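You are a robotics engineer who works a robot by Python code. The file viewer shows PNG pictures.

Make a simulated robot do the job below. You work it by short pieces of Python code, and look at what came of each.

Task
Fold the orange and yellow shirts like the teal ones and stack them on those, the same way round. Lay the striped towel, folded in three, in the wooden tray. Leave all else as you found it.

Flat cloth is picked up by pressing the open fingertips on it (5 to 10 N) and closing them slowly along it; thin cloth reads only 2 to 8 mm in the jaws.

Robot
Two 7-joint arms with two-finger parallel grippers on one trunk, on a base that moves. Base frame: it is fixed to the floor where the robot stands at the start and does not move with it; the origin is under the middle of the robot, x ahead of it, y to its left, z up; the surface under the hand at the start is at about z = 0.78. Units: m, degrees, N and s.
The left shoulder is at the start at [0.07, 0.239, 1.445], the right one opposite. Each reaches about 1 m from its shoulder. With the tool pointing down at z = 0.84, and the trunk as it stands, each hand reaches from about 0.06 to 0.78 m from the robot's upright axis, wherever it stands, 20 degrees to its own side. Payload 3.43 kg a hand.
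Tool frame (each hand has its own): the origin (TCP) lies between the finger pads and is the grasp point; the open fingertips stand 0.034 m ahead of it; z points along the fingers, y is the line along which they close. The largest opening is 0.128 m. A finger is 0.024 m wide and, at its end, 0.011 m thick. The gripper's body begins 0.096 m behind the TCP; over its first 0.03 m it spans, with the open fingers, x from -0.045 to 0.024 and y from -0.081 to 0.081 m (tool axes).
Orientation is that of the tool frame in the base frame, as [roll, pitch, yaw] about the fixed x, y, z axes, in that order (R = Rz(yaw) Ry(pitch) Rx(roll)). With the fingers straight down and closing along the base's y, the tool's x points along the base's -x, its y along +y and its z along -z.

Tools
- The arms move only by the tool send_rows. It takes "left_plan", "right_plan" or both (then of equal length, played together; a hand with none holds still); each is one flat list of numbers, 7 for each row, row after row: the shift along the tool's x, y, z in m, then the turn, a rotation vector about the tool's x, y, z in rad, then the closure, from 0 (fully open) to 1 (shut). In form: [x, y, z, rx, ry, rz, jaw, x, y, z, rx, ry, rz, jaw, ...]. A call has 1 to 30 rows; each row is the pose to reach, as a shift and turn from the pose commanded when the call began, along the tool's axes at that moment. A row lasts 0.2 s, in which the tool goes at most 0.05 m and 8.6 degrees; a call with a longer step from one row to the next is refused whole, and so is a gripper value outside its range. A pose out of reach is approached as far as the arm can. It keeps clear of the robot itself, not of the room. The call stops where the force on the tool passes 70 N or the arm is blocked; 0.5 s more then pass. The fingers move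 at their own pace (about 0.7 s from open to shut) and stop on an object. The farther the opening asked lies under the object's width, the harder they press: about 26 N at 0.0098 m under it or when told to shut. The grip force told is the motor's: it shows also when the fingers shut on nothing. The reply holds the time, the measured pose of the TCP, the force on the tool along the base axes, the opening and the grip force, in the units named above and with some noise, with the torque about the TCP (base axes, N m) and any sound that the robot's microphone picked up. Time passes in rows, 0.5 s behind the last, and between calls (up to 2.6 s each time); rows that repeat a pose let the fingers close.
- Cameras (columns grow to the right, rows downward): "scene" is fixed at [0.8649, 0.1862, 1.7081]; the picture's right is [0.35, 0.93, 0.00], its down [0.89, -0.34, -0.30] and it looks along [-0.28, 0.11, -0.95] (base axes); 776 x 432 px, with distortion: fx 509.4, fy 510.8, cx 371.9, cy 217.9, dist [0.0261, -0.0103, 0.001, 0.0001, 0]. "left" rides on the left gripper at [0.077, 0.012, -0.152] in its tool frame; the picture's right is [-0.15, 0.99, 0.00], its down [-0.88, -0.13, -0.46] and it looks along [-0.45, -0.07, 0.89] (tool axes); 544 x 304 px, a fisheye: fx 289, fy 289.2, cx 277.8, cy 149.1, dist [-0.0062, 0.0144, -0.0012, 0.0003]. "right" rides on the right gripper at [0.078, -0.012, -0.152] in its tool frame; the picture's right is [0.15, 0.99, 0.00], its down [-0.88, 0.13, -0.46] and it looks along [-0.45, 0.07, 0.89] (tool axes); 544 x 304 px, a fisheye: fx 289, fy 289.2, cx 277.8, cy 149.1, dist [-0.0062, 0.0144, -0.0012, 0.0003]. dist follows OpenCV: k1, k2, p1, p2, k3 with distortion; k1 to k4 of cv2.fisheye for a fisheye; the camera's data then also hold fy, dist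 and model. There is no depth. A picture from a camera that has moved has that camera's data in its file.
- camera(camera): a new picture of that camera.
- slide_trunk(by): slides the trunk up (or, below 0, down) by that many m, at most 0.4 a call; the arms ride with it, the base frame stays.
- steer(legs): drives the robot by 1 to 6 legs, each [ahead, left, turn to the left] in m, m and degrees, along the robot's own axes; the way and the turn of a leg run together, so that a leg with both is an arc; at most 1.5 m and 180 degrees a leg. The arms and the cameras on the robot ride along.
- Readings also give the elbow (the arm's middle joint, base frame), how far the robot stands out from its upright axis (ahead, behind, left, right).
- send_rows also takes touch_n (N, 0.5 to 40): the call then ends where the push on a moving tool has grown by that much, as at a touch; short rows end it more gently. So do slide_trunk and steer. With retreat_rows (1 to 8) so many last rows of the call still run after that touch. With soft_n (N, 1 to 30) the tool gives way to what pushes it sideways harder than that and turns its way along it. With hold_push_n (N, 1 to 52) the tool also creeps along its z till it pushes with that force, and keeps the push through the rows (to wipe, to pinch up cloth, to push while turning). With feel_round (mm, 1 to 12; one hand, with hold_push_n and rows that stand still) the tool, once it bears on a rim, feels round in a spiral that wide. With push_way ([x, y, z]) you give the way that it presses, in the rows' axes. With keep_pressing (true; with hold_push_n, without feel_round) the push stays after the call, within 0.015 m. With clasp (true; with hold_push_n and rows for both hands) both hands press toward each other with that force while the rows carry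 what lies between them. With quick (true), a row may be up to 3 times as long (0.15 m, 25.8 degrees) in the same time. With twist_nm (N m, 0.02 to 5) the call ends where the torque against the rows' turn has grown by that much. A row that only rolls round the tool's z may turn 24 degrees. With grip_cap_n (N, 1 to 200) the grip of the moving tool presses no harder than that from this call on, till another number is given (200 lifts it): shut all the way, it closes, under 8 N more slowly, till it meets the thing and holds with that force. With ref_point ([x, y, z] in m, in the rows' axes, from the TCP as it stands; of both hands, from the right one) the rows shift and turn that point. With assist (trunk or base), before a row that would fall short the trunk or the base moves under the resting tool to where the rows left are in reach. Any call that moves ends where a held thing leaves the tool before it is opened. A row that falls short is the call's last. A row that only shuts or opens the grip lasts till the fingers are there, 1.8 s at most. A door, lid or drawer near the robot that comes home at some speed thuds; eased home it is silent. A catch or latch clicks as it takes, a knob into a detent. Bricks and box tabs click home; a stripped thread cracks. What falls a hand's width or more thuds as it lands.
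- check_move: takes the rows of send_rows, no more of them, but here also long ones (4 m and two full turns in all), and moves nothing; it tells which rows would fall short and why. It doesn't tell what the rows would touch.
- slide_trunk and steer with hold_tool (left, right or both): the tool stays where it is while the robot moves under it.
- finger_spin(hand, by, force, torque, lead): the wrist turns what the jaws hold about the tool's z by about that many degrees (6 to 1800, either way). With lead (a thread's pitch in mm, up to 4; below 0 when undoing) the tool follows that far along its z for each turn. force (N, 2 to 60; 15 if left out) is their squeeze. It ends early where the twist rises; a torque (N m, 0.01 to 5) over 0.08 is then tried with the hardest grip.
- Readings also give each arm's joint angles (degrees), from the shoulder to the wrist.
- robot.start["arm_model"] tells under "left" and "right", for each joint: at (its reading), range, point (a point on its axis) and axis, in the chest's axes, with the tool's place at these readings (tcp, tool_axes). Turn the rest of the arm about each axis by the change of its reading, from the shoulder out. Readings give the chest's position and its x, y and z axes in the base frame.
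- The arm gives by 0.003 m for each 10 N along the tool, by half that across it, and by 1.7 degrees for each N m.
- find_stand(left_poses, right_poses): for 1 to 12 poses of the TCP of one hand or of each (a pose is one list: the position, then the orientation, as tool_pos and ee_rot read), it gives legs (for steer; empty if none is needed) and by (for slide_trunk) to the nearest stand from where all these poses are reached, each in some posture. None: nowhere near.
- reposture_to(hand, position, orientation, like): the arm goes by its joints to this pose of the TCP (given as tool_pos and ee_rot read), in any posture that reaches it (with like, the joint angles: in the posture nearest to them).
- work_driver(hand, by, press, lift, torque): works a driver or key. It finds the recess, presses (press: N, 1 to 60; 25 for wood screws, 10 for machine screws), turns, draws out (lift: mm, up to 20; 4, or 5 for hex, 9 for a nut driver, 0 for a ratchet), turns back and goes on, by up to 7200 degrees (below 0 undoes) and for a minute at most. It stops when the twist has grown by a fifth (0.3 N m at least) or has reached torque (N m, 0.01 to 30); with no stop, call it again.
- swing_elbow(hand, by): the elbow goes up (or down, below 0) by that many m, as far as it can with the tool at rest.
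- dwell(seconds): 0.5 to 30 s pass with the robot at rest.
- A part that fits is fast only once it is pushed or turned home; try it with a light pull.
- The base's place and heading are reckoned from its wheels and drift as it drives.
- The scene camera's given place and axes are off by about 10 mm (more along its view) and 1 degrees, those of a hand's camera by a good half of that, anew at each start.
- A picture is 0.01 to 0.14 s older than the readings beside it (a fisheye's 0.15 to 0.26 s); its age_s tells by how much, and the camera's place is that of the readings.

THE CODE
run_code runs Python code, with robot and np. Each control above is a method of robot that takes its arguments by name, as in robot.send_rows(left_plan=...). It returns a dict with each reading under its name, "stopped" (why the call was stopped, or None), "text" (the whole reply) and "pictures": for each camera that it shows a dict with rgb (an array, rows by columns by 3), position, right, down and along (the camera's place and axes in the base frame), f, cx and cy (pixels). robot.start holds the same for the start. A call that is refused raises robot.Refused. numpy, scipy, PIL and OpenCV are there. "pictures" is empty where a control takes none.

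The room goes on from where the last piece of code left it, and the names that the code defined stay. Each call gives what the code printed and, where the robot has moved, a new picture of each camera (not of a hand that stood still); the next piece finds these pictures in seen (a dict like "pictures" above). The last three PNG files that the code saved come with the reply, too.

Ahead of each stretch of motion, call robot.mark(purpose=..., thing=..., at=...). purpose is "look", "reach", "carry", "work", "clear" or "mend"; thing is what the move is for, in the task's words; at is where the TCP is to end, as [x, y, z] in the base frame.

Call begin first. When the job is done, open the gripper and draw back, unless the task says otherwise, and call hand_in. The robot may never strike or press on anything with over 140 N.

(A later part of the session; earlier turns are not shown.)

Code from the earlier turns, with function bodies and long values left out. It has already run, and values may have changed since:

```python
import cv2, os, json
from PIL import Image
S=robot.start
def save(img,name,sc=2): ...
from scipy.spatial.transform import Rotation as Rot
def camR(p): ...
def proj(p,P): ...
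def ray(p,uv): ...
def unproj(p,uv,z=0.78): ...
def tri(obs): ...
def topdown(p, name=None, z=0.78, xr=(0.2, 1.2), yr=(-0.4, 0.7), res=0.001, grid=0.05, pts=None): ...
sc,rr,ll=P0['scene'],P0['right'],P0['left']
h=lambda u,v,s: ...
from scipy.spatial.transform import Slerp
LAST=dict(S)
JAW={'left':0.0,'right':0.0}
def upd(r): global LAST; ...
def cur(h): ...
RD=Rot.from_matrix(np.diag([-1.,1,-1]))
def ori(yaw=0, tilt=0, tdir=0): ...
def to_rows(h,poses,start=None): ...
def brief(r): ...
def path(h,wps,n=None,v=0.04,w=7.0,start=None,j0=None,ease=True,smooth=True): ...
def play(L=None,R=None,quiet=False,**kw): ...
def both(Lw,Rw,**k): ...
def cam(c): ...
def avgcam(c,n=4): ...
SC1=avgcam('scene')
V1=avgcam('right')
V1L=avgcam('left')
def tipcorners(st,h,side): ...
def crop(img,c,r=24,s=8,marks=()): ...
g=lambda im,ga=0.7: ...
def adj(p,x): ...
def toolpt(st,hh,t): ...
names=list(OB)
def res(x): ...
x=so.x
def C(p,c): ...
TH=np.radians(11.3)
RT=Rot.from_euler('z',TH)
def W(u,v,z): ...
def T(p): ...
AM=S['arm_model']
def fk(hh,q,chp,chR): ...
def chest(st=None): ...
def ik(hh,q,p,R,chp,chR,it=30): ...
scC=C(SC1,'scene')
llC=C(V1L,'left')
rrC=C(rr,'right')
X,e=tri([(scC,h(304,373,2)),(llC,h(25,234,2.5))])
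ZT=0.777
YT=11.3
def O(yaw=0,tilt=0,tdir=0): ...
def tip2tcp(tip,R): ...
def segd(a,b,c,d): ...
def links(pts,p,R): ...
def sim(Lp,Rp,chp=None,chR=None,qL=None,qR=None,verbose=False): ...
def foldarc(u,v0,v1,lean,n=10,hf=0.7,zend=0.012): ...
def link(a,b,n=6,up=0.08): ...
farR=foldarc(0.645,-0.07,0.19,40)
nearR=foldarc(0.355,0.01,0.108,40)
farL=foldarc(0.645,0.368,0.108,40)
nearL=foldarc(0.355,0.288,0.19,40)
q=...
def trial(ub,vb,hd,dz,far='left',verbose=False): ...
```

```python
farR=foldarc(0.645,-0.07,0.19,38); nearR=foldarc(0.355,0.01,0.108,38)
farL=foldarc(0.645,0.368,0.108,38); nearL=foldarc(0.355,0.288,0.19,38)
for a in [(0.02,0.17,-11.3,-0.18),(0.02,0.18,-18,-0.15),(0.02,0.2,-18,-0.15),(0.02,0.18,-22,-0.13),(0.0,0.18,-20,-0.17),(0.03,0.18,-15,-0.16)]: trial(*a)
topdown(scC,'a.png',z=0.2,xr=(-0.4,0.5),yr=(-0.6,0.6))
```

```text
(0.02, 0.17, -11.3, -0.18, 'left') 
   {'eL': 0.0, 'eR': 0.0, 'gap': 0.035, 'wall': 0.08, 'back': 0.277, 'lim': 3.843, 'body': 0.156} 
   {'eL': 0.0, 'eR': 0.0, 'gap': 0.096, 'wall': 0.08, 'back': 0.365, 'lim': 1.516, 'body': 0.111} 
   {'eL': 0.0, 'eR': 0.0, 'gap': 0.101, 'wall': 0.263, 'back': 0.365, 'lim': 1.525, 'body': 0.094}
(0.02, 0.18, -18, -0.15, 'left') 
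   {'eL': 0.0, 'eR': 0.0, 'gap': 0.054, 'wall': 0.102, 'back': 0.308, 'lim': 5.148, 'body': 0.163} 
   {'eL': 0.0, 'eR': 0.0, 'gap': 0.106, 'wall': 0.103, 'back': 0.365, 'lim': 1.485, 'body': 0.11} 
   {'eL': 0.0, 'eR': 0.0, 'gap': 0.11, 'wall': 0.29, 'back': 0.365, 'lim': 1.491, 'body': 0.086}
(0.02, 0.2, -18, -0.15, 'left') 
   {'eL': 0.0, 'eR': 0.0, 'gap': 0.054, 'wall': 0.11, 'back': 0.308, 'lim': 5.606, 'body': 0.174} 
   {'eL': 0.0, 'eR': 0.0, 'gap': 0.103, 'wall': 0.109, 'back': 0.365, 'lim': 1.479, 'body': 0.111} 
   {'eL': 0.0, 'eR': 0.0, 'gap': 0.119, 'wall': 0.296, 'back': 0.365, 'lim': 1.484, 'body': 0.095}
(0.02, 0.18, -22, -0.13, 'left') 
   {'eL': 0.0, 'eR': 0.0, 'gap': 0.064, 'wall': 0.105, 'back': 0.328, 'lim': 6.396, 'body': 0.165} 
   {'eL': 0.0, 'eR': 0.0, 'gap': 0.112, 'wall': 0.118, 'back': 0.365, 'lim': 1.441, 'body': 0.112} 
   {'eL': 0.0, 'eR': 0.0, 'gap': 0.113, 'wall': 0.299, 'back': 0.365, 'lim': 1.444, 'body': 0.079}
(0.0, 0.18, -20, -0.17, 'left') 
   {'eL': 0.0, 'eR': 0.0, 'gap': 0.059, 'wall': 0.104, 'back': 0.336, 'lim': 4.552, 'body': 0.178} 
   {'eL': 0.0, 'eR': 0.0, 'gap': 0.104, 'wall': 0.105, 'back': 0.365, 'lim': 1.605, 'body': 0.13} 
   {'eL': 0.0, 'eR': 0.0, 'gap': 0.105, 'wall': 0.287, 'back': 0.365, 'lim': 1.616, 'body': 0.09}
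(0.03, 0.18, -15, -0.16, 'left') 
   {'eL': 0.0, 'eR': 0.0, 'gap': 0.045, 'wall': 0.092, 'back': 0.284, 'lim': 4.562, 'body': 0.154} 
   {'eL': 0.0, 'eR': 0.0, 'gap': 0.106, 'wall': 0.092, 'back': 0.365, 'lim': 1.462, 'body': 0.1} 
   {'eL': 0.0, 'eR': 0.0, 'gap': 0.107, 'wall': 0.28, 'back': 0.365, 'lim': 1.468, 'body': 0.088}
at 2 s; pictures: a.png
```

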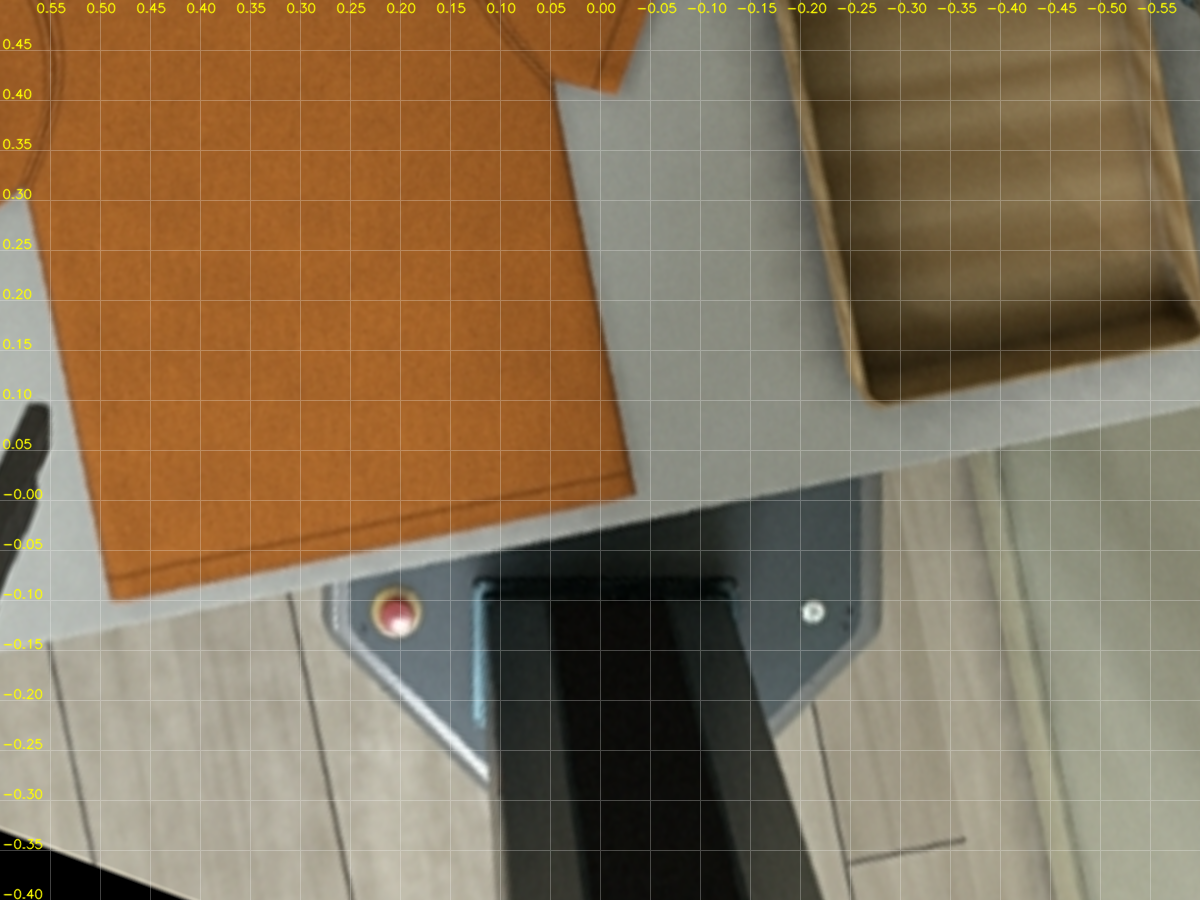

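```python
def drive(u,v,hd,**k):
    x0,y0,h0=LAST['robot x, y, heading']; tgt=W(u,v,0); dh=(YT+hd)-h0
    d=Rot.from_euler('z',-(h0+dh/2),degrees=True).apply([tgt[0]-x0,tgt[1]-y0,0])
    if abs(dh)>1e-3: d=d*(np.radians(dh)/2)/np.sin(np.radians(dh)/2)
    r=upd(robot.steer(legs=[[float(d[0]),float(d[1]),float(dh)]],**k)); brief(r)
    b=r['robot x, y, heading']; print('base',T([b[0],b[1],0]).round(4),b[2]-YT,r['stands out']); return r
robot.mark(purpose='reach',thing='orange shirt',at=list(W(0.645,-0.07,0.99)))
r=drive(0.02,0.18,-18)
print(r['text'])
```

```text
t=4.2 stop=None
 L p=[0.5163, 0.5576, 1.0208] rot=[-179.9, -0.2, 173.3] F=[0.3, -0.3, -0.4] w=0.1280 g=0.1 q=[26.3, 62.0, -37.1, 111.5, 64.1, -92.2, 35.9] el=[0.244, 0.764, 1.26]
 R p=[0.7889, -0.0038, 1.0298] rot=[-180.0, 14.0, -178.5] F=[0.3, -0.5, 1.2] w=0.1280 g=0.1 q=[61.6, 5.2, -50.4, 48.2, 39.5, -81.3, 22.9] el=[0.409, -0.123, 1.259]
base [0.0188 0.1773 0.    ] -17.5 [0.85, 0.3, 0.7, 0.34]
clock: 4.2
left_tool_pos: [0.5163, 0.5576, 1.0208]
left_ee_rot: [-179.9, -0.2, 173.3]
left_ft_force: [0.3, -0.3, -0.4]
left_moment: [0.06, 0.04, -0.01]
left_gripper_width: 0.128
left_grip_force: 0.1
left_joint angles: [26.3, 62.0, -37.1, 111.5, 64.1, -92.2, 35.9]
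left_elbow: [0.244, 0.764, 1.26]
right_tool_pos: [0.7889, -0.0038, 1.0298]
right_ee_rot: [-180.0, 14.0, -178.5]
right_ft_force: [0.3, -0.5, 1.2]
right_moment: [0.09, 0.08, 0.01]
right_gripper_width: 0.128
right_grip_force: 0.1
right_joint angles: [61.6, 5.2, -50.4, 48.2, 39.5, -81.3, 22.9]
right_elbow: [0.409, -0.123, 1.259]
trunk travel left (down, up): [-0.925, 0.015]
robot x, y, heading: [-0.0163, 0.1775, -6.2]
stands out: [0.85, 0.3, 0.7, 0.34]
chest position: [-0.0093, 0.1825, 1.4445]
chest axes: [[0.9933, -0.1159, -0.0042], [0.1159, 0.9933, -0.0011], [0.0043, 0.0006, 1.0]]
at 4 s; pictures: scene, right, left
```

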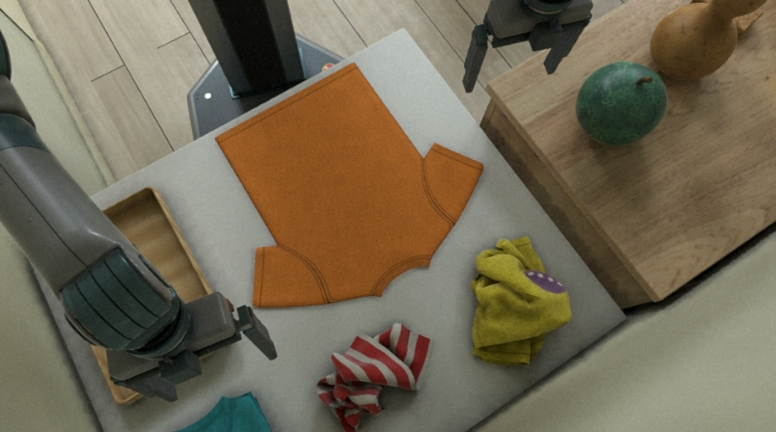

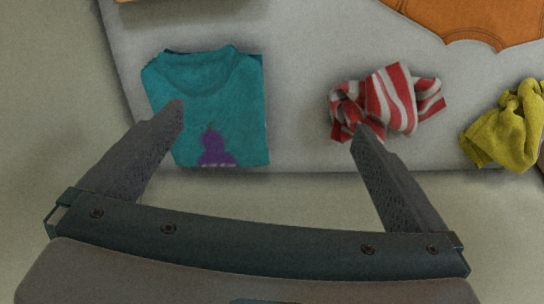

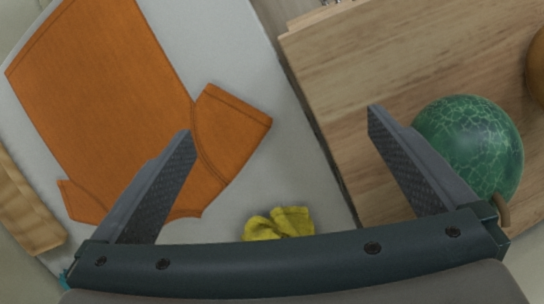

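```python
def tdT(p,z=None,ur=(0.28,1.1),vr=(-0.45,0.5),res=0.001,grid=0.05,pts=None,gam=0.8,name=None):
    z=ZT+0.001 if z is None else z
    us=ur[1]-res*np.arange(int(round((ur[1]-ur[0])/res))); vs=vr[1]-res*np.arange(int(round((vr[1]-vr[0])/res)))
    U,V=np.meshgrid(us,vs,indexing='ij'); Pw=RT.apply(np.stack([U,V,np.full_like(U,z)],-1).reshape(-1,3)).reshape(*U.shape,3)
    uv=proj(p,Pw).astype(np.float32)
    o=cv2.remap(p['rgb'],uv[...,0],uv[...,1],cv2.INTER_CUBIC)
    if gam!=1: o=g(o,gam)
    if grid:
        ov=o.copy(); gu=np.arange(np.ceil(ur[0]/grid)*grid,ur[1],grid); gv=np.arange(np.ceil(vr[0]/grid)*grid,vr[1],grid)
        for a in gu: r_=int(round((ur[1]-a)/res)); cv2.line(ov,(0,r_),(o.shape[1],r_),(255,255,255),1)
        for a in gv: c=int(round((vr[1]-a)/res)); cv2.line(ov,(c,0),(c,o.shape[0]),(255,255,255),1)
        o=cv2.addWeighted(o,0.75,ov,0.25,0)
        for a in gu: cv2.putText(o,'%.2f'%a,(2,int(round((ur[1]-a)/res))-2),0,0.42,(0,0,255),1,cv2.LINE_AA)
        for a in gv: cv2.putText(o,'%.2f'%a,(int(round((vr[1]-a)/res))-14,12),0,0.42,(0,0,255),1,cv2.LINE_AA)
    if pts is not None:
        for q_ in pts: cv2.circle(o,(int(round((vr[1]-q_[1])/res)),int(round((ur[1]-q_[0])/res))),4,(0,0,255),1,cv2.LINE_AA)
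    if name: Image.fromarray(o).save(name)
    return o
V2=avgcam('right');V2L=avgcam('left');SC2=avgcam('scene');ST2=dict(LAST)
FEAT=[T(x[19+3*i:22+3*i]) for i in range(len(names))]+[[0.3369,0.3137,0.778]]
tdT(C(V2,'right'),pts=FEAT,name='a.png');tdT(C(V2L,'left'),pts=FEAT,name='b.png');tdT(C(SC2,'scene'),pts=FEAT,name='c.png')
```

```text
at 4 s; pictures: a.png, b.png, c.png
```

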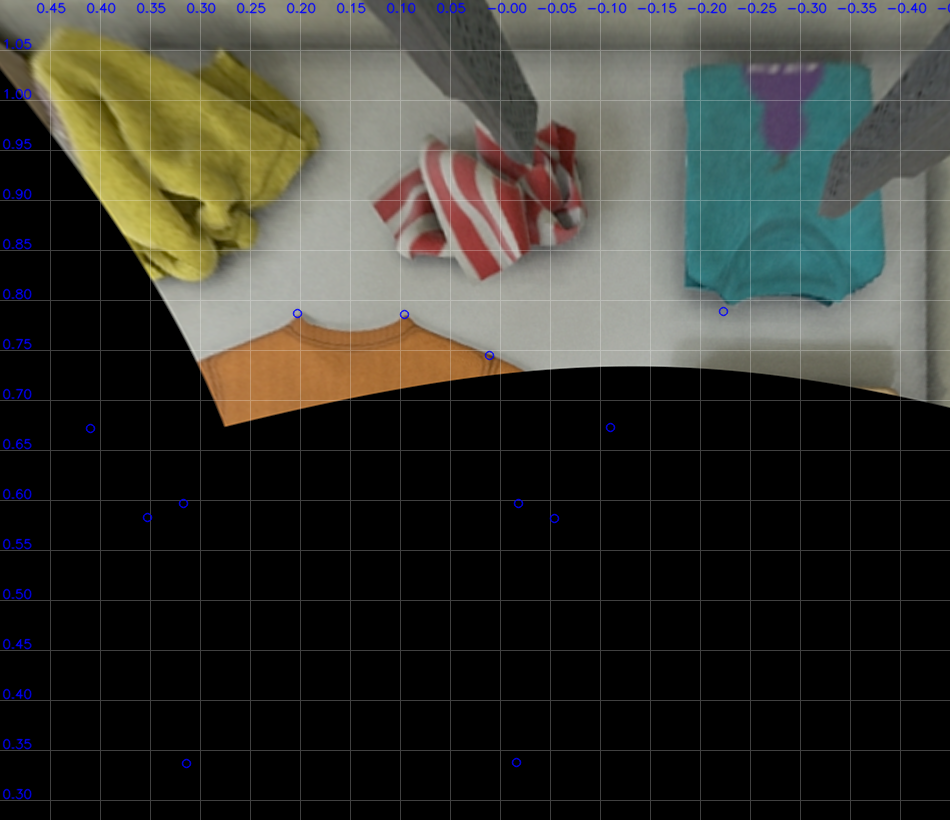

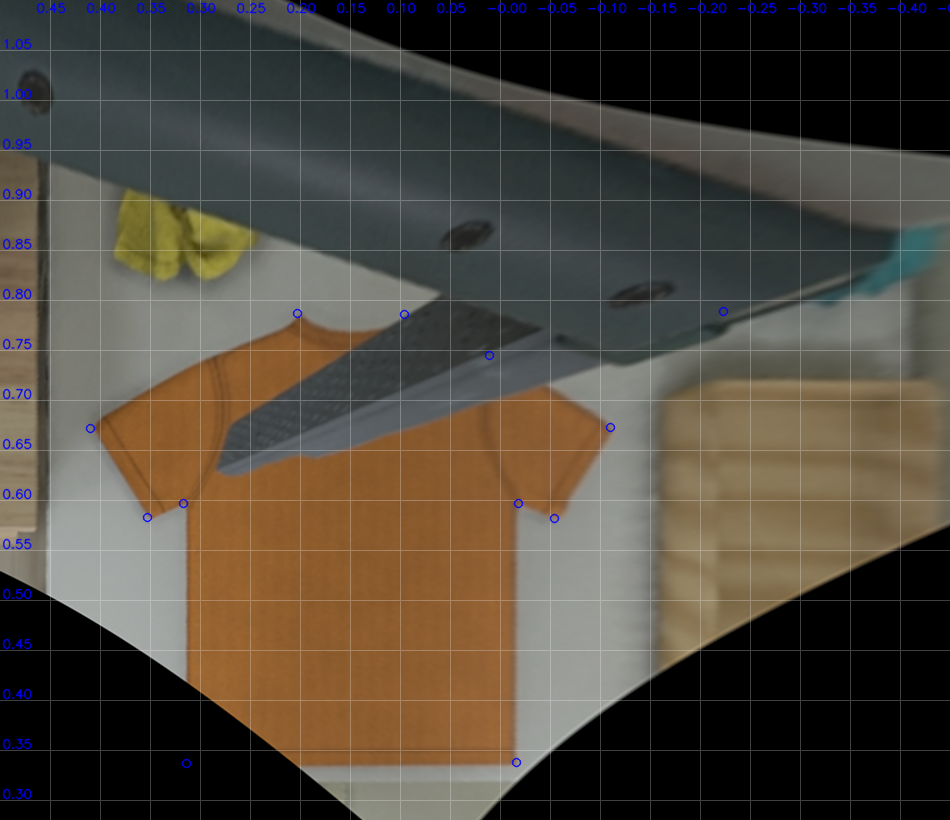

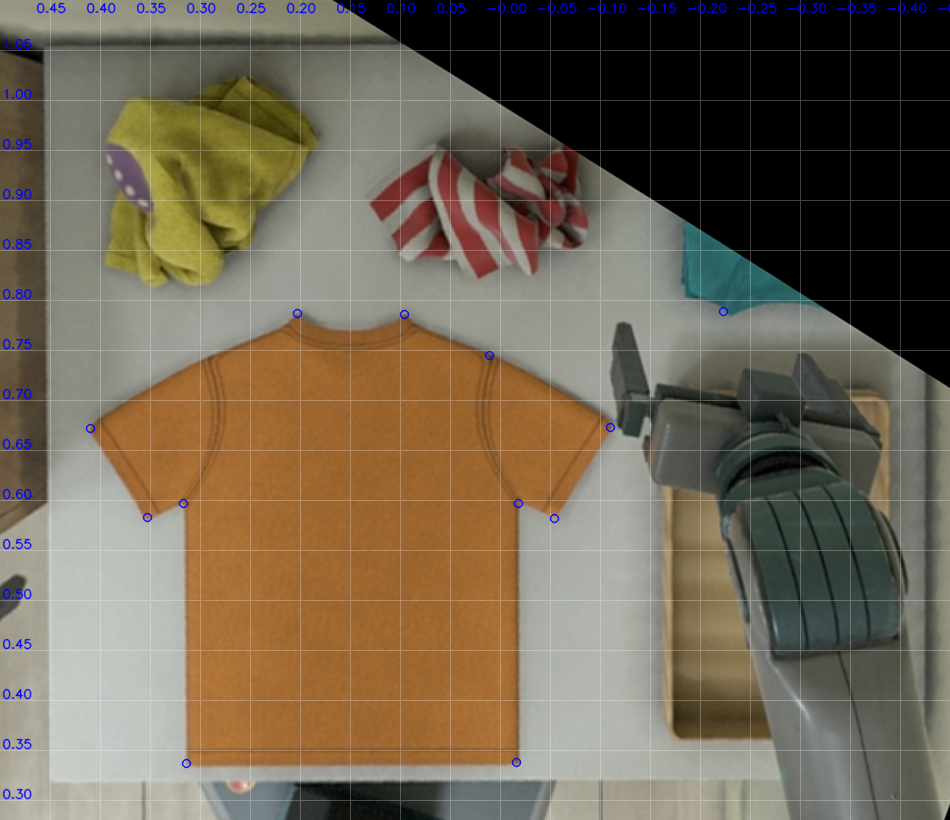

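```python
def jw(w): return 1-w/0.128
def tipW(u,v,zt,R): return tip2tcp(W(u,v,ZT+zt),R)
R0=O()
Lw=[(tipW(0.655,-0.073,0.19,R0),R0,jw(0.034))]; Rw=[(tipW(0.355,0.006,0.19,R0),R0,jw(0.034))]
Lp,Rp=both(Lw,Rw,v=0.045)
Rp=path('right',Rw,v=0.045)
print(len(Lp),len(Rp),sim(Lp,Rp)[0])
n=max(len(Lp),len(Rp)); Rp2=Rp+[Rp[-1]]*(n-len(Rp))
print(robot.check_move(left_plan=to_rows('left',Lp),right_plan=to_rows('right',Rp2))['text'])
```

```text
13 11 {'eL': 0.0, 'eR': 0.0, 'gap': 0.093, 'wall': 0.084, 'back': 0.278, 'lim': 3.666, 'body': 0.159}
every row is in reach
at 4 s; pictures: scene
```

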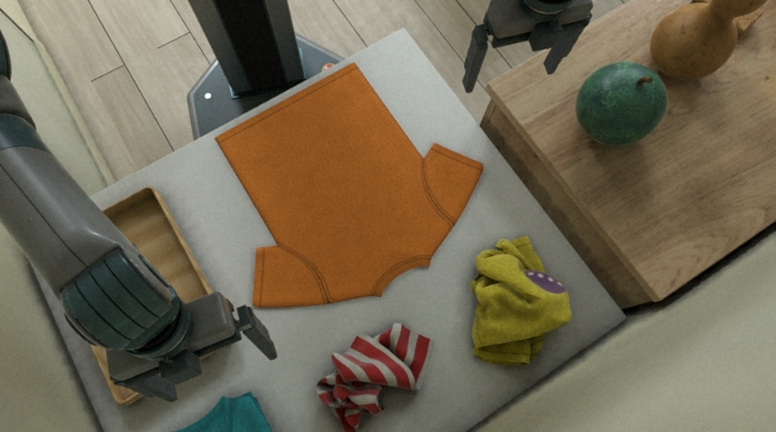

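```python
robot.mark(purpose='reach',thing='orange shirt',at=list(tipW(0.655,-0.073,0.0,R0)))
r=play(Lp,Rp2)
HL0=cam('left');HR0=cam('right')
r=upd(robot.slide_trunk(by=-0.15)); brief(r); print(r['chest position'])
HL=avgcam('left',2);HR=avgcam('right',2)
tdT(C(HL,'left'),pts=FEAT,name='a.png',ur=(0.55,0.8),vr=(-0.22,0.1),res=0.0004,grid=0.02)
tdT(C(HR,'right'),pts=FEAT,name='b.png',ur=(0.25,0.5),vr=(-0.15,0.17),res=0.0004,grid=0.02)
```

```text
t=8.0 stop=None
 L p=[0.6551, 0.0561, 1.0023] rot=[179.8, -0.1, -168.6] F=[0.5, 0.2, -0.1] w=0.0343 g=0.1 q=[57.5, -2.3, -59.6, 58.6, 45.9, -95.8, 67.5] el=[0.443, 0.324, 1.23]
 R p=[0.3451, 0.0756, 1.0022] rot=[179.9, -0.1, -168.7] F=[-0.2, -0.9, -0.1] w=0.0343 g=0.1 q=[50.5, 25.9, -84.5, 128.3, 54.0, -101.2, 79.0] el=[0.316, -0.257, 1.193]
t=10.4 stop=None
 L p=[0.6555, 0.0562, 0.8529] rot=[179.8, -0.1, -168.6] F=[0.7, -0.1, 0.5] w=0.0343 g=0.0 q=[57.9, -2.3, -59.9, 58.4, 46.4, -95.7, 67.5] el=[0.444, 0.324, 1.081]
 R p=[0.3445, 0.0752, 0.8526] rot=[179.9, -0.1, -168.7] F=[0.1, -0.6, 0.8] w=0.0343 g=0.0 q=[50.7, 26.0, -84.6, 128.4, 54.1, -101.2, 79.1] el=[0.317, -0.258, 1.044]
[-0.0106, 0.18, 1.294]
at 10 s; pictures: scene, right, left, a.png, b.png
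```

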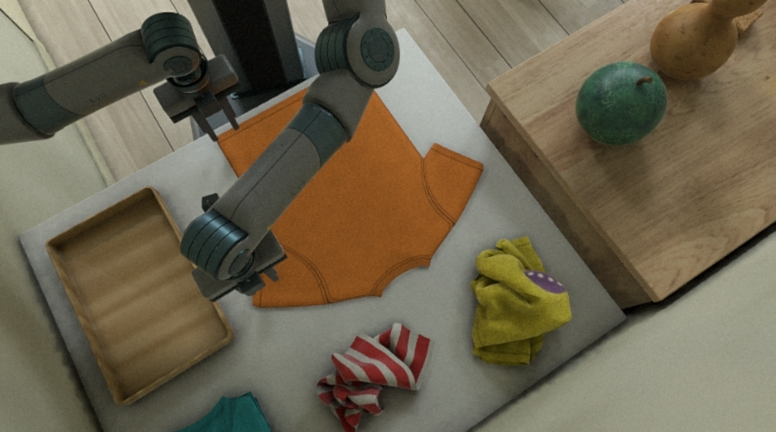

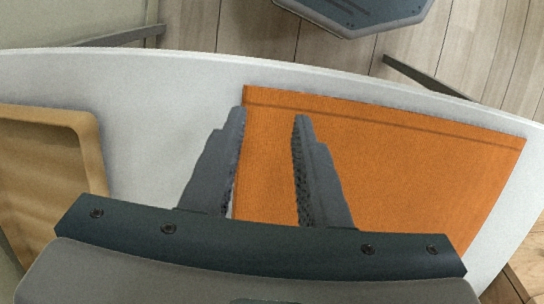

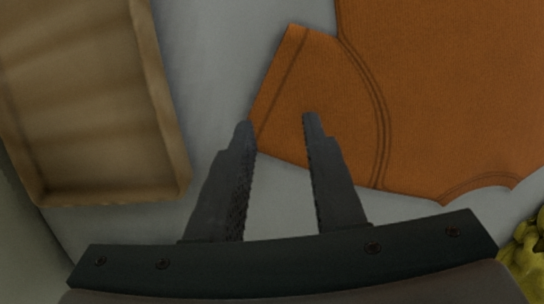

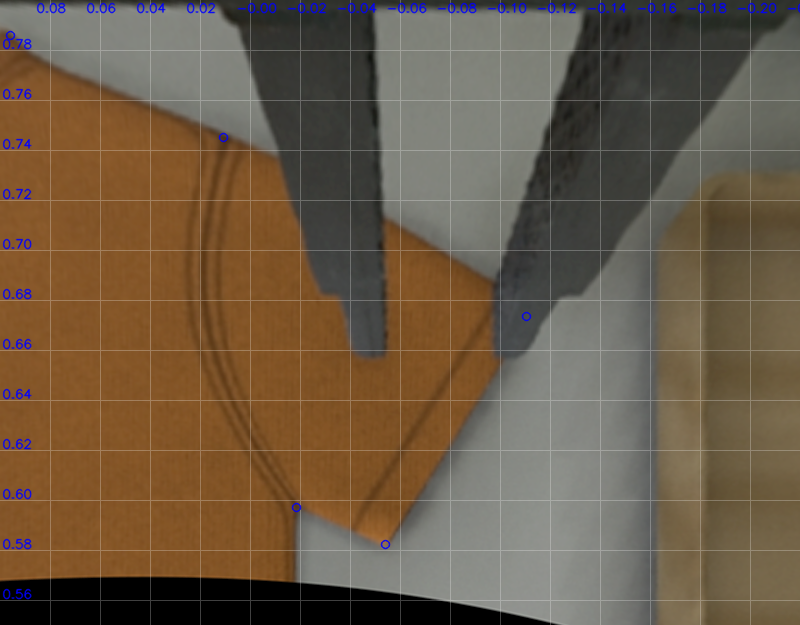

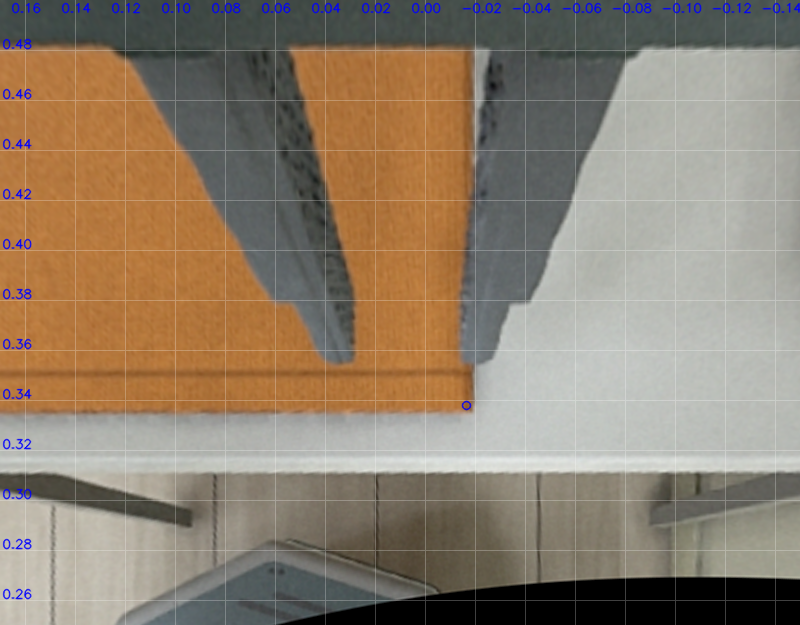

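```python
def tipT(hh):
    p,R=cur(hh); return T(p+R.apply([0,0,0.034]))-[0,0,ZT]
def pinch(hs,shift,push=7,pre=3,step=0.0042,post=2):
    """hs: list of hands; shift: dict hand-> table-frame shift of the TCP during closing"""
    pl={}
    w0={hh:(1-JAW[hh])*0.128 for hh in hs}
    n=int(np.ceil(max(w0.values())/step))
    for hh in hs:
        p,R=cur(hh); d=RT.apply(shift.get(hh,[0,0,0]))
        pl[hh]=[(p,R,JAW[hh])]*pre+[(p+d*k/n,R,jw(w0[hh]*(1-k/n))) for k in range(1,n+1)]
        pl[hh]+=[pl[hh][-1]]*post
    r=play(pl.get('left'),pl.get('right'),hold_push_n=push)
    for hh in hs: print(hh,'tip',tipT(hh).round(4))
    return r
Lp,Rp=both([(tipW(0.655,-0.073,0.005,R0),R0,None)],[(tipW(0.352,0.004,0.005,R0),R0,None)],v=0.02)
r=play(Lp,Rp)
print(tipT('left'),tipT('right'))
robot.mark(purpose='work',thing='orange shirt',at=list(tipW(0.655,-0.058,0.0,R0)))
r=pinch(['left','right'],{'left':[0,0.015,0],'right':[0,0.015,0]})
print(r['text'])
save(g(np.vstack([cam('left')['rgb'][60:220,160:400],cam('right')['rgb'][60:220,160:400]])),'a.png',4)
```

```text
t=11.5 stop=None
 L p=[0.6561, 0.0571, 0.817] rot=[180.0, 0.3, -168.6] F=[1.2, 0.2, 3.3] w=0.0343 g=0.0 q=[56.0, -3.1, -60.6, 54.5, 44.7, -91.3, 65.7] el=[0.436, 0.318, 1.069]
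 R p=[0.3446, 0.0731, 0.8166] rot=[180.0, 0.2, -168.7] F=[1.1, 0.0, 4.5] w=0.0343 g=0.0 q=[48.0, 26.7, -86.7, 125.1, 49.7, -97.7, 76.4] el=[0.302, -0.261, 1.03]
[ 0.65474782 -0.07256686  0.00600047] [0.35236216 0.00415989 0.00560021]
t=14.4 stop=None
 L p=[0.6531, 0.07, 0.8167] rot=[-179.6, 0.3, -169.0] F=[1.8, -1.9, 6.7] w=0.0036 g=25.7 q=[55.0, -0.9, -60.2, 58.1, 44.8, -92.1, 65.8] el=[0.435, 0.335, 1.062]
 R p=[0.3419, 0.0868, 0.8163] rot=[179.8, 0.1, -168.9] F=[1.1, -2.3, 7.6] w=0.0040 g=25.8 q=[47.6, 24.8, -86.6, 124.5, 49.4, -98.4, 77.5] el=[0.305, -0.248, 1.025]
left tip [ 0.6543 -0.0596  0.0057]
right tip [0.3523 0.0182 0.0053]
clock: 14.4
left_tool_pos: [0.6531, 0.07, 0.8167]
left_ee_rot: [-179.6, 0.3, -169.0]
left_ft_force: [1.8, -1.9, 6.7]
left_mean force: [1.49, -1.88, 6.87]
left_moment: [0.0, 0.18, -0.01]
left_gripper_width: 0.0036
left_grip_force: 25.7
left_joint angles: [55.0, -0.9, -60.2, 58.1, 44.8, -92.1, 65.8]
left_elbow: [0.435, 0.335, 1.062]
right_tool_pos: [0.3419, 0.0868, 0.8163]
right_ee_rot: [179.8, 0.1, -168.9]
right_ft_force: [1.1, -2.3, 7.6]
right_mean force: [0.93, -2.09, 6.52]
right_moment: [0.06, 0.05, 0.01]
right_gripper_width: 0.004
right_grip_force: 25.8
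right_joint angles: [47.6, 24.8, -86.6, 124.5, 49.4, -98.4, 77.5]
right_elbow: [0.305, -0.248, 1.025]
left joints allow a turn about the tool's z of: [240.0, -120.0]
right joints allow a turn about the tool's z of: [110.0, -290.0]
trunk travel left (down, up): [-0.775, 0.165]
robot x, y, heading: [-0.0163, 0.1775, -6.2]
stands out: [0.73, 0.3, 0.31, 0.46]
chest position: [-0.0113, 0.18, 1.294]
chest axes: [[0.9933, -0.1159, -0.0033], [0.1159, 0.9933, 0.0008], [0.0032, -0.0012, 1.0]]
at 14 s; pictures: scene, right, left, a.png
```

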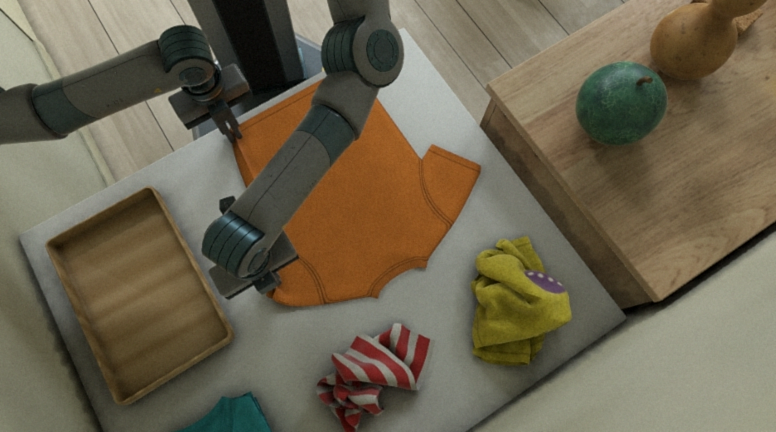

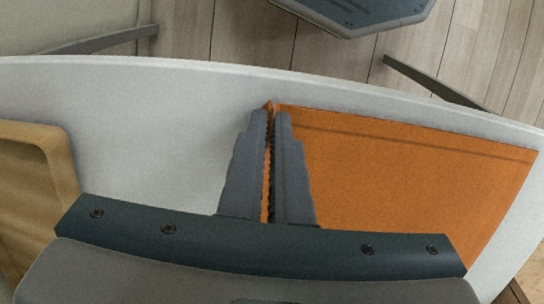

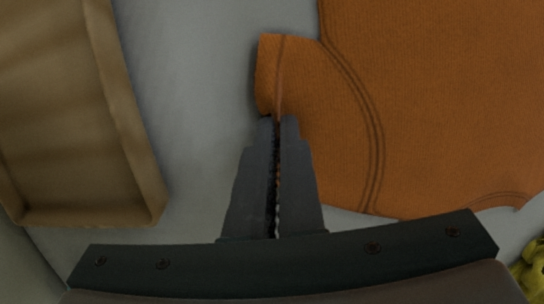

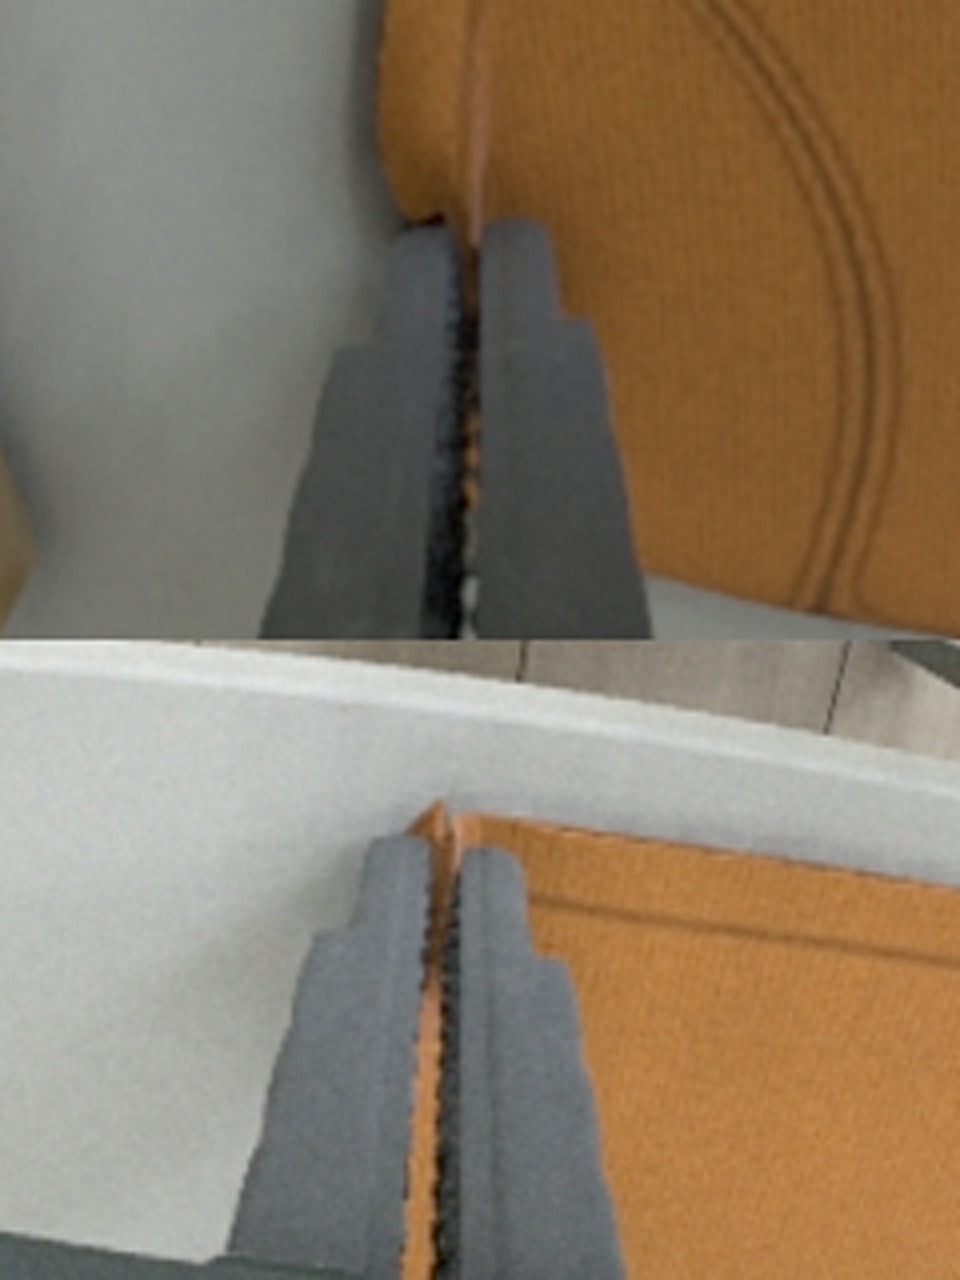

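```python
def views(n=2):
    return C(avgcam('scene',n),'scene'),C(avgcam('left',n),'left'),C(avgcam('right',n),'right')
vs,vl,vr_=views()
tdT(vs,pts=FEAT,name='a.png',ur=(0.28,0.85),vr=(-0.2,0.45),res=0.0006)
tdT(vl,pts=FEAT,name='b.png',ur=(0.55,0.8),vr=(-0.15,0.25),res=0.0004,grid=0.02)
tdT(vr_,pts=FEAT,name='c.png',ur=(0.28,0.48),vr=(-0.08,0.35),res=0.0004,grid=0.02)
```

```text
at 14 s; pictures: a.png, b.png, c.png
```

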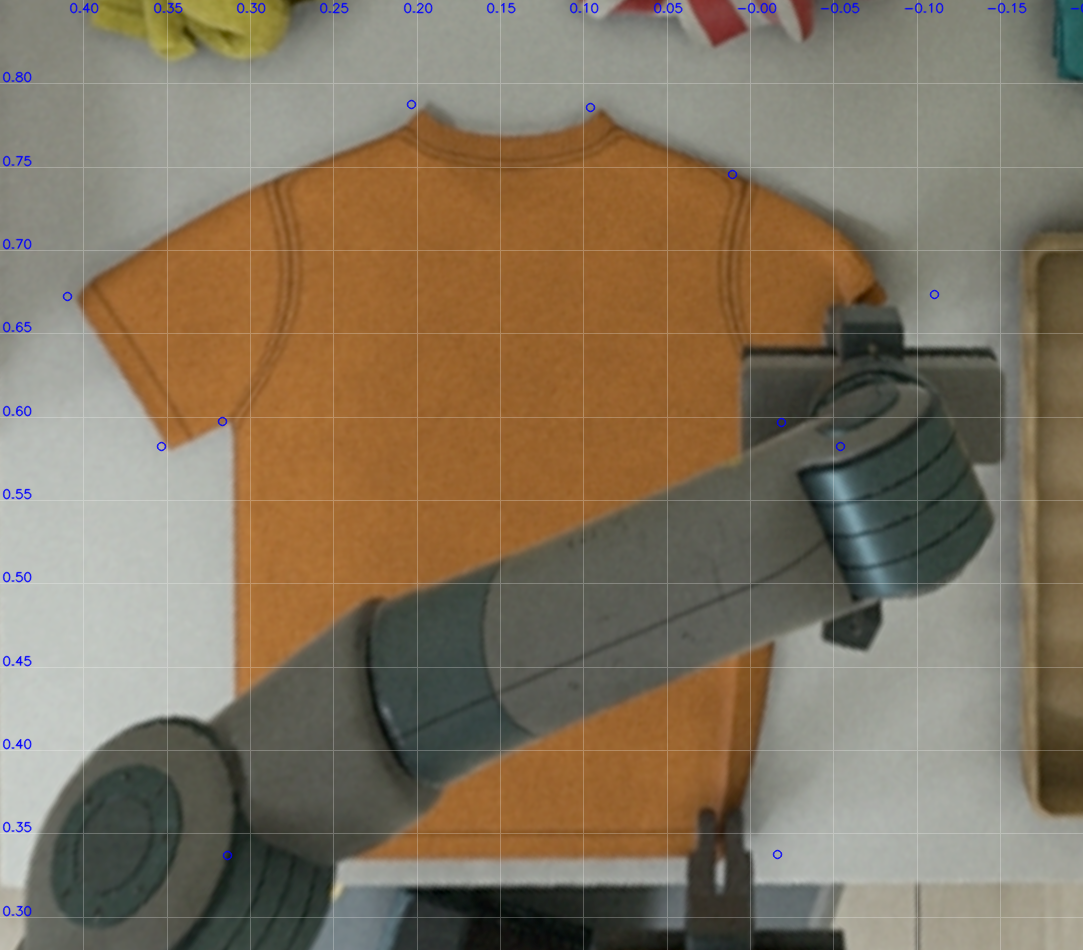

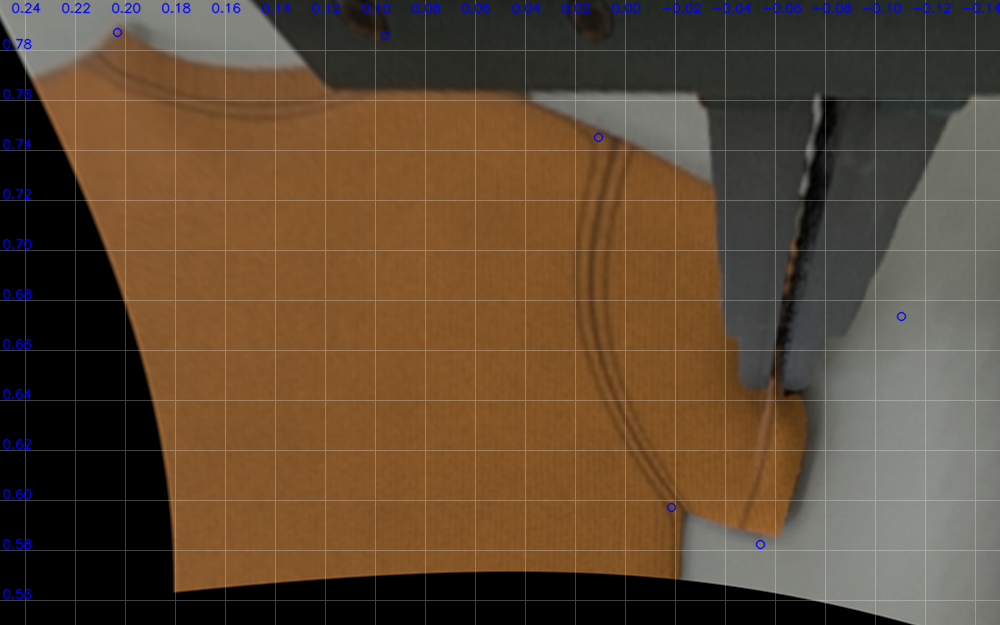

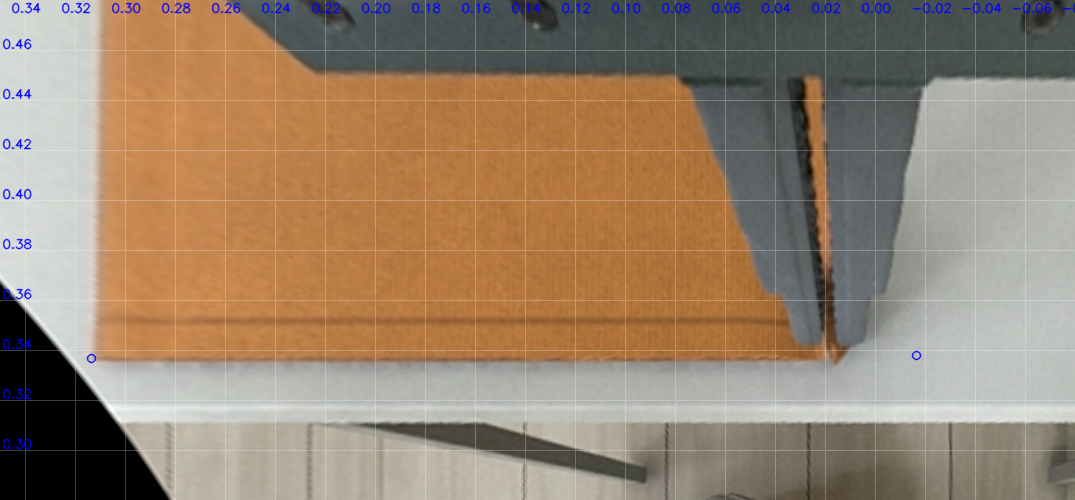

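```python
ZC=0.7825   # fingertip height on one layer of cloth
def tipP(u,v,hh_,R): return tip2tcp(W(u,v,ZC+hh_),R)
def arc(u0,v0,u1,v1,hmax,hend,lean,tdir,N,yaw=0,h0=0.0,jaw=1,lean0=0):
    out=[]
    for k in range(1,N+1):
        a=k/N; a=0.5*a+0.5*(3*a*a-2*a**3)
        f=(1-np.cos(np.pi*a))/2; f=0.7*f+0.3*a
        R=O(yaw,lean0+(lean-lean0)*a,tdir)
        out.append((tipP(u0+(u1-u0)*f,v0+(v1-v0)*f,h0*(1-a)+hmax*np.sin(np.pi*a)+hend*a,R),R,jaw))
    return out
def chk(L=None,R=None):
    a={}
    if L: a['left_plan']=to_rows('left',L)
    if R: a['right_plan']=to_rows('right',R)
    print(robot.check_move(**a)['text'])
AL=arc(0.6543,-0.0596,0.6543,0.160,0.078,0.014,40,-90,14)
AR=arc(0.3523,0.0182,0.3523,0.089,0.028,0.012,40,-90,14)
chk(AL,AR); print(sim(AL,AR)[0])
print([ (round(T(p+R.apply([0,0,.034]))[1],3),round((p+R.apply([0,0,.034]))[2]-ZC,3)) for p,R,j in AL])
robot.mark(purpose='work',thing='orange shirt',at=list(AL[-1][0]))
r=play(AL[:10],AR[:10])
vs,vl,vr_=views()
save(g(np.vstack([vl['rgb'],vr_['rgb']])),'a.png',2); save(vs['rgb'][30:340,180:520],'b.png',3)
```

```text
every row is in reach
{'eL': 0.0, 'eR': 0.0, 'gap': 0.131, 'wall': 0.073, 'back': 0.356, 'lim': 2.964, 'body': 0.104}
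[(np.float64(-0.056), np.float64(0.011)), (np.float64(-0.049), np.float64(0.025)), (np.float64(-0.038), np.float64(0.041)), (np.float64(-0.022), np.float64(0.057)), (np.float64(-0.002), np.float64(0.071)), (np.float64(0.023), np.float64(0.081)), (np.float64(0.05), np.float64(0.085)), (np.float64(0.077), np.float64(0.083)), (np.float64(0.102), np.float64(0.076)), (np.float64(0.123), np.float64(0.064)), (np.float64(0.139), np.float64(0.051)), (np.float64(0.15), np.float64(0.037)), (np.float64(0.156), np.float64(0.024)), (np.float64(0.16), np.float64(0.014))]
t=17.1 stop=None
 L p=[0.6139, 0.2675, 0.8738] rot=[-150.0, -0.3, -168.4] F=[0.4, 0.1, -0.2] w=0.0036 g=26.2 q=[35.0, 33.1, -38.1, 99.4, 63.5, -81.1, 58.1] el=[0.338, 0.6, 1.006]
 R p=[0.3273, 0.1628, 0.8375] rot=[-149.6, 0.1, -168.7] F=[2.5, 0.2, 0.3] w=0.0040 g=26.0 q=[62.1, -4.9, -108.3, 108.3, 64.6, -115.3, 102.3] el=[0.401, -0.04, 1.087]
at 17 s; pictures: scene, right, left, a.png, b.png
```

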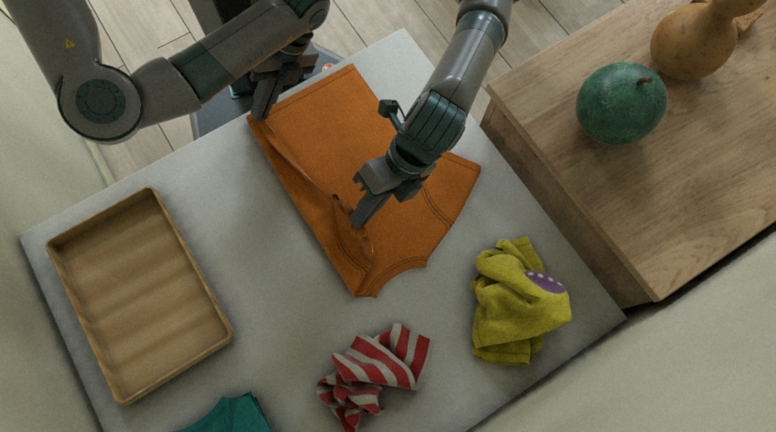

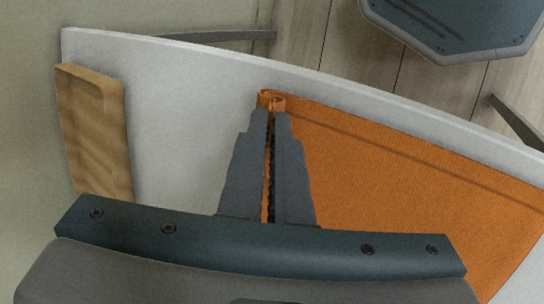

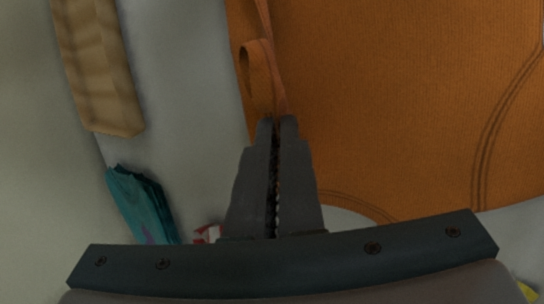

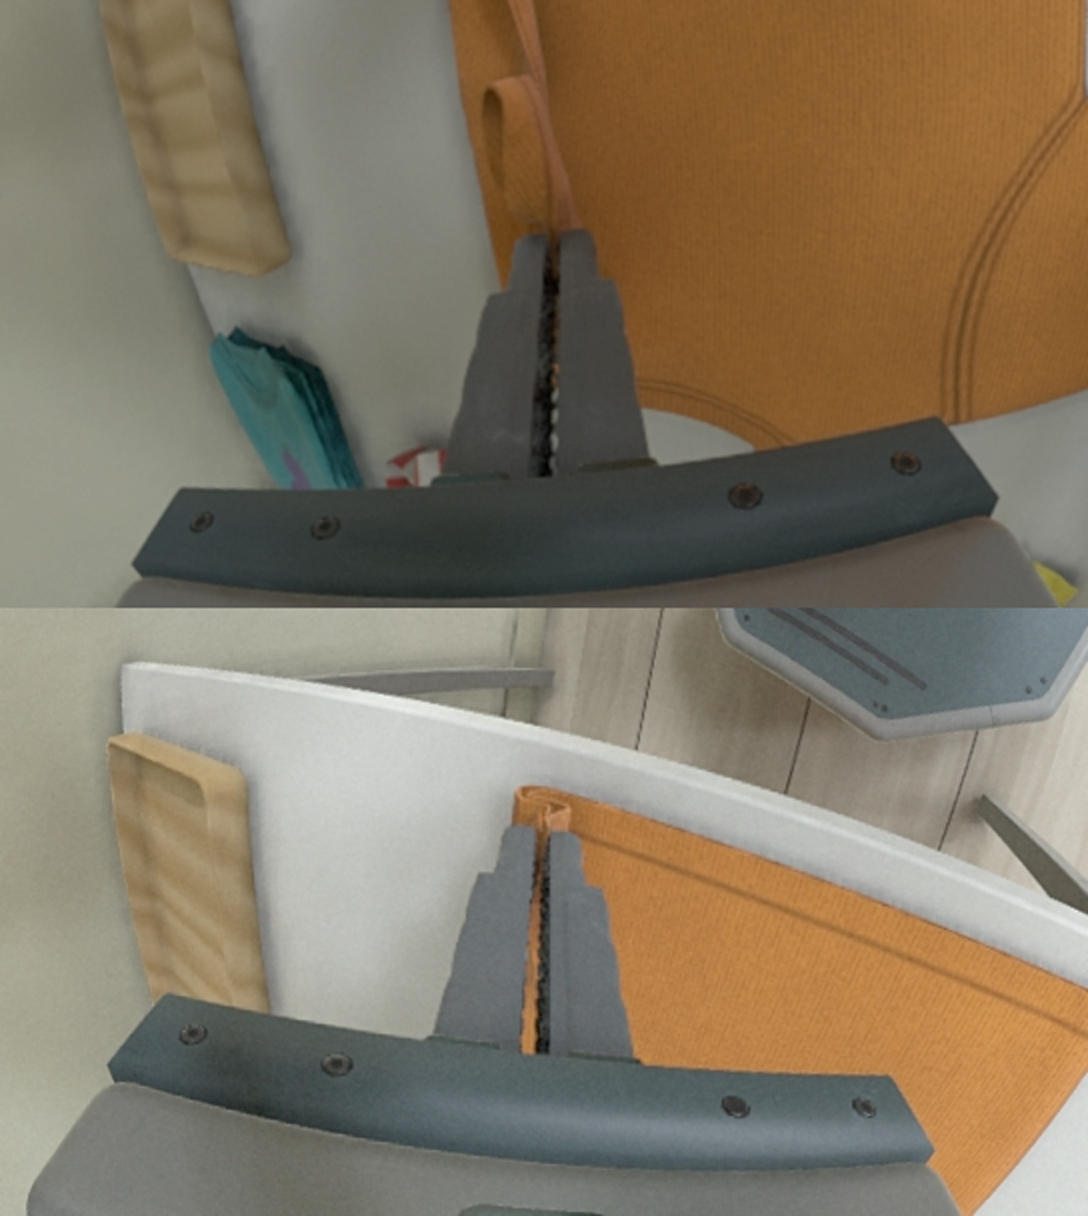

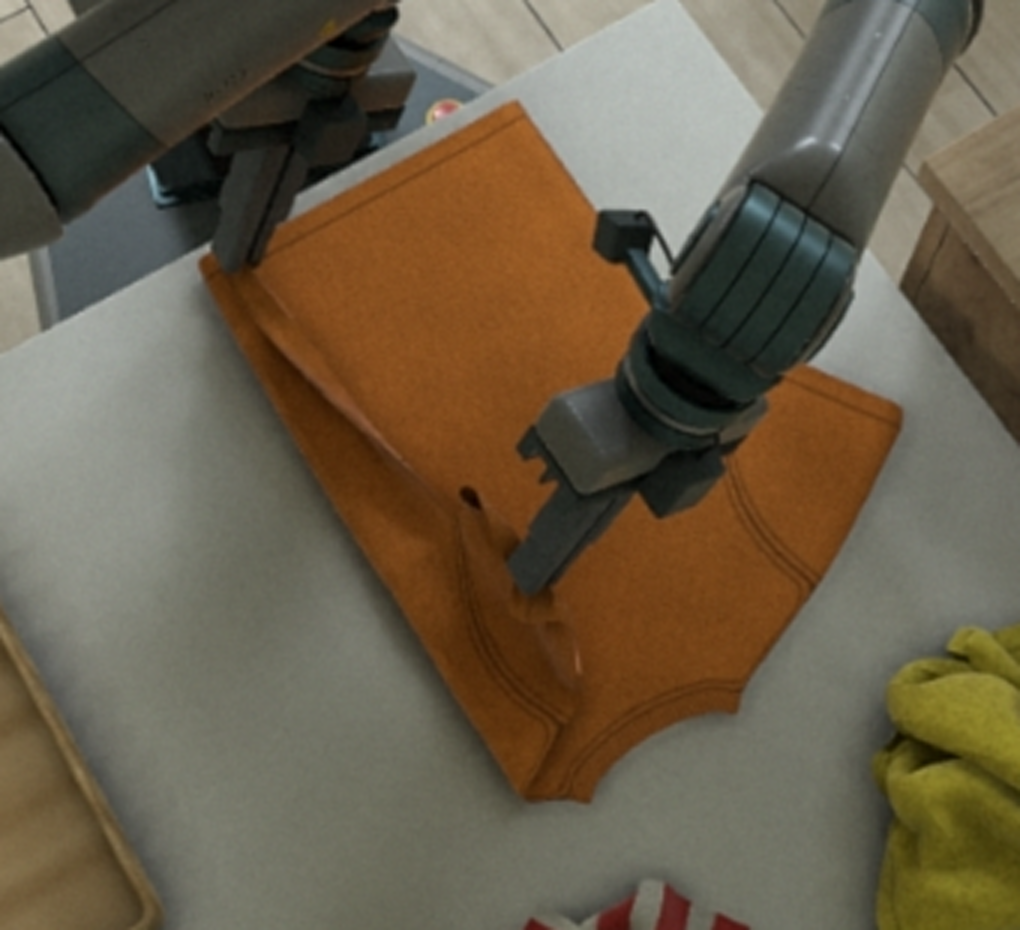

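```python
def opening(pose,w,n=3,keep=+1,rise=0.0):
    # open to width w; the finger on tool side 'keep' stays where it is
    p,R,j=pose
    return [(p-keep*R.apply([0,1,0])*(w*k/n)/2+[0,0,rise*k/n],R,jw(w*k/n+0.004*(1-k/n))) for k in range(1,n+1)]
print(AL[-1][1].apply([0,1,0]))
r=play(AL[10:]+opening(AL[-1],0.034),AR[10:]+opening(AR[-1],0.034))
vs,vl,vr_=views()
save(g(np.vstack([vl['rgb'][30:220,140:420],vr_['rgb'][30:220,140:420]])),'a.png',3); save(vs['rgb'][30:340,180:520],'b.png',3)
```

```text
[-0.15010345  0.75119441 -0.64278761]
t=22.0 stop=None
 L p=[0.6086, 0.2939, 0.8327] rot=[-139.7, 0.0, -168.7] F=[0.2, 0.6, -0.4] w=0.0347 g=0.2 q=[26.4, 35.7, -32.8, 95.3, 71.0, -69.3, 44.8] el=[0.292, 0.624, 0.986]
 R p=[0.3257, 0.1649, 0.8317] rot=[-139.7, -0.2, -168.6] F=[2.5, 0.3, 1.5] w=0.0340 g=0.1 q=[69.2, -14.0, -120.0, 101.2, 75.5, -110.1, 107.0] el=[0.415, 0.022, 1.134]
at 22 s; pictures: scene, right, left, a.png, b.png
```

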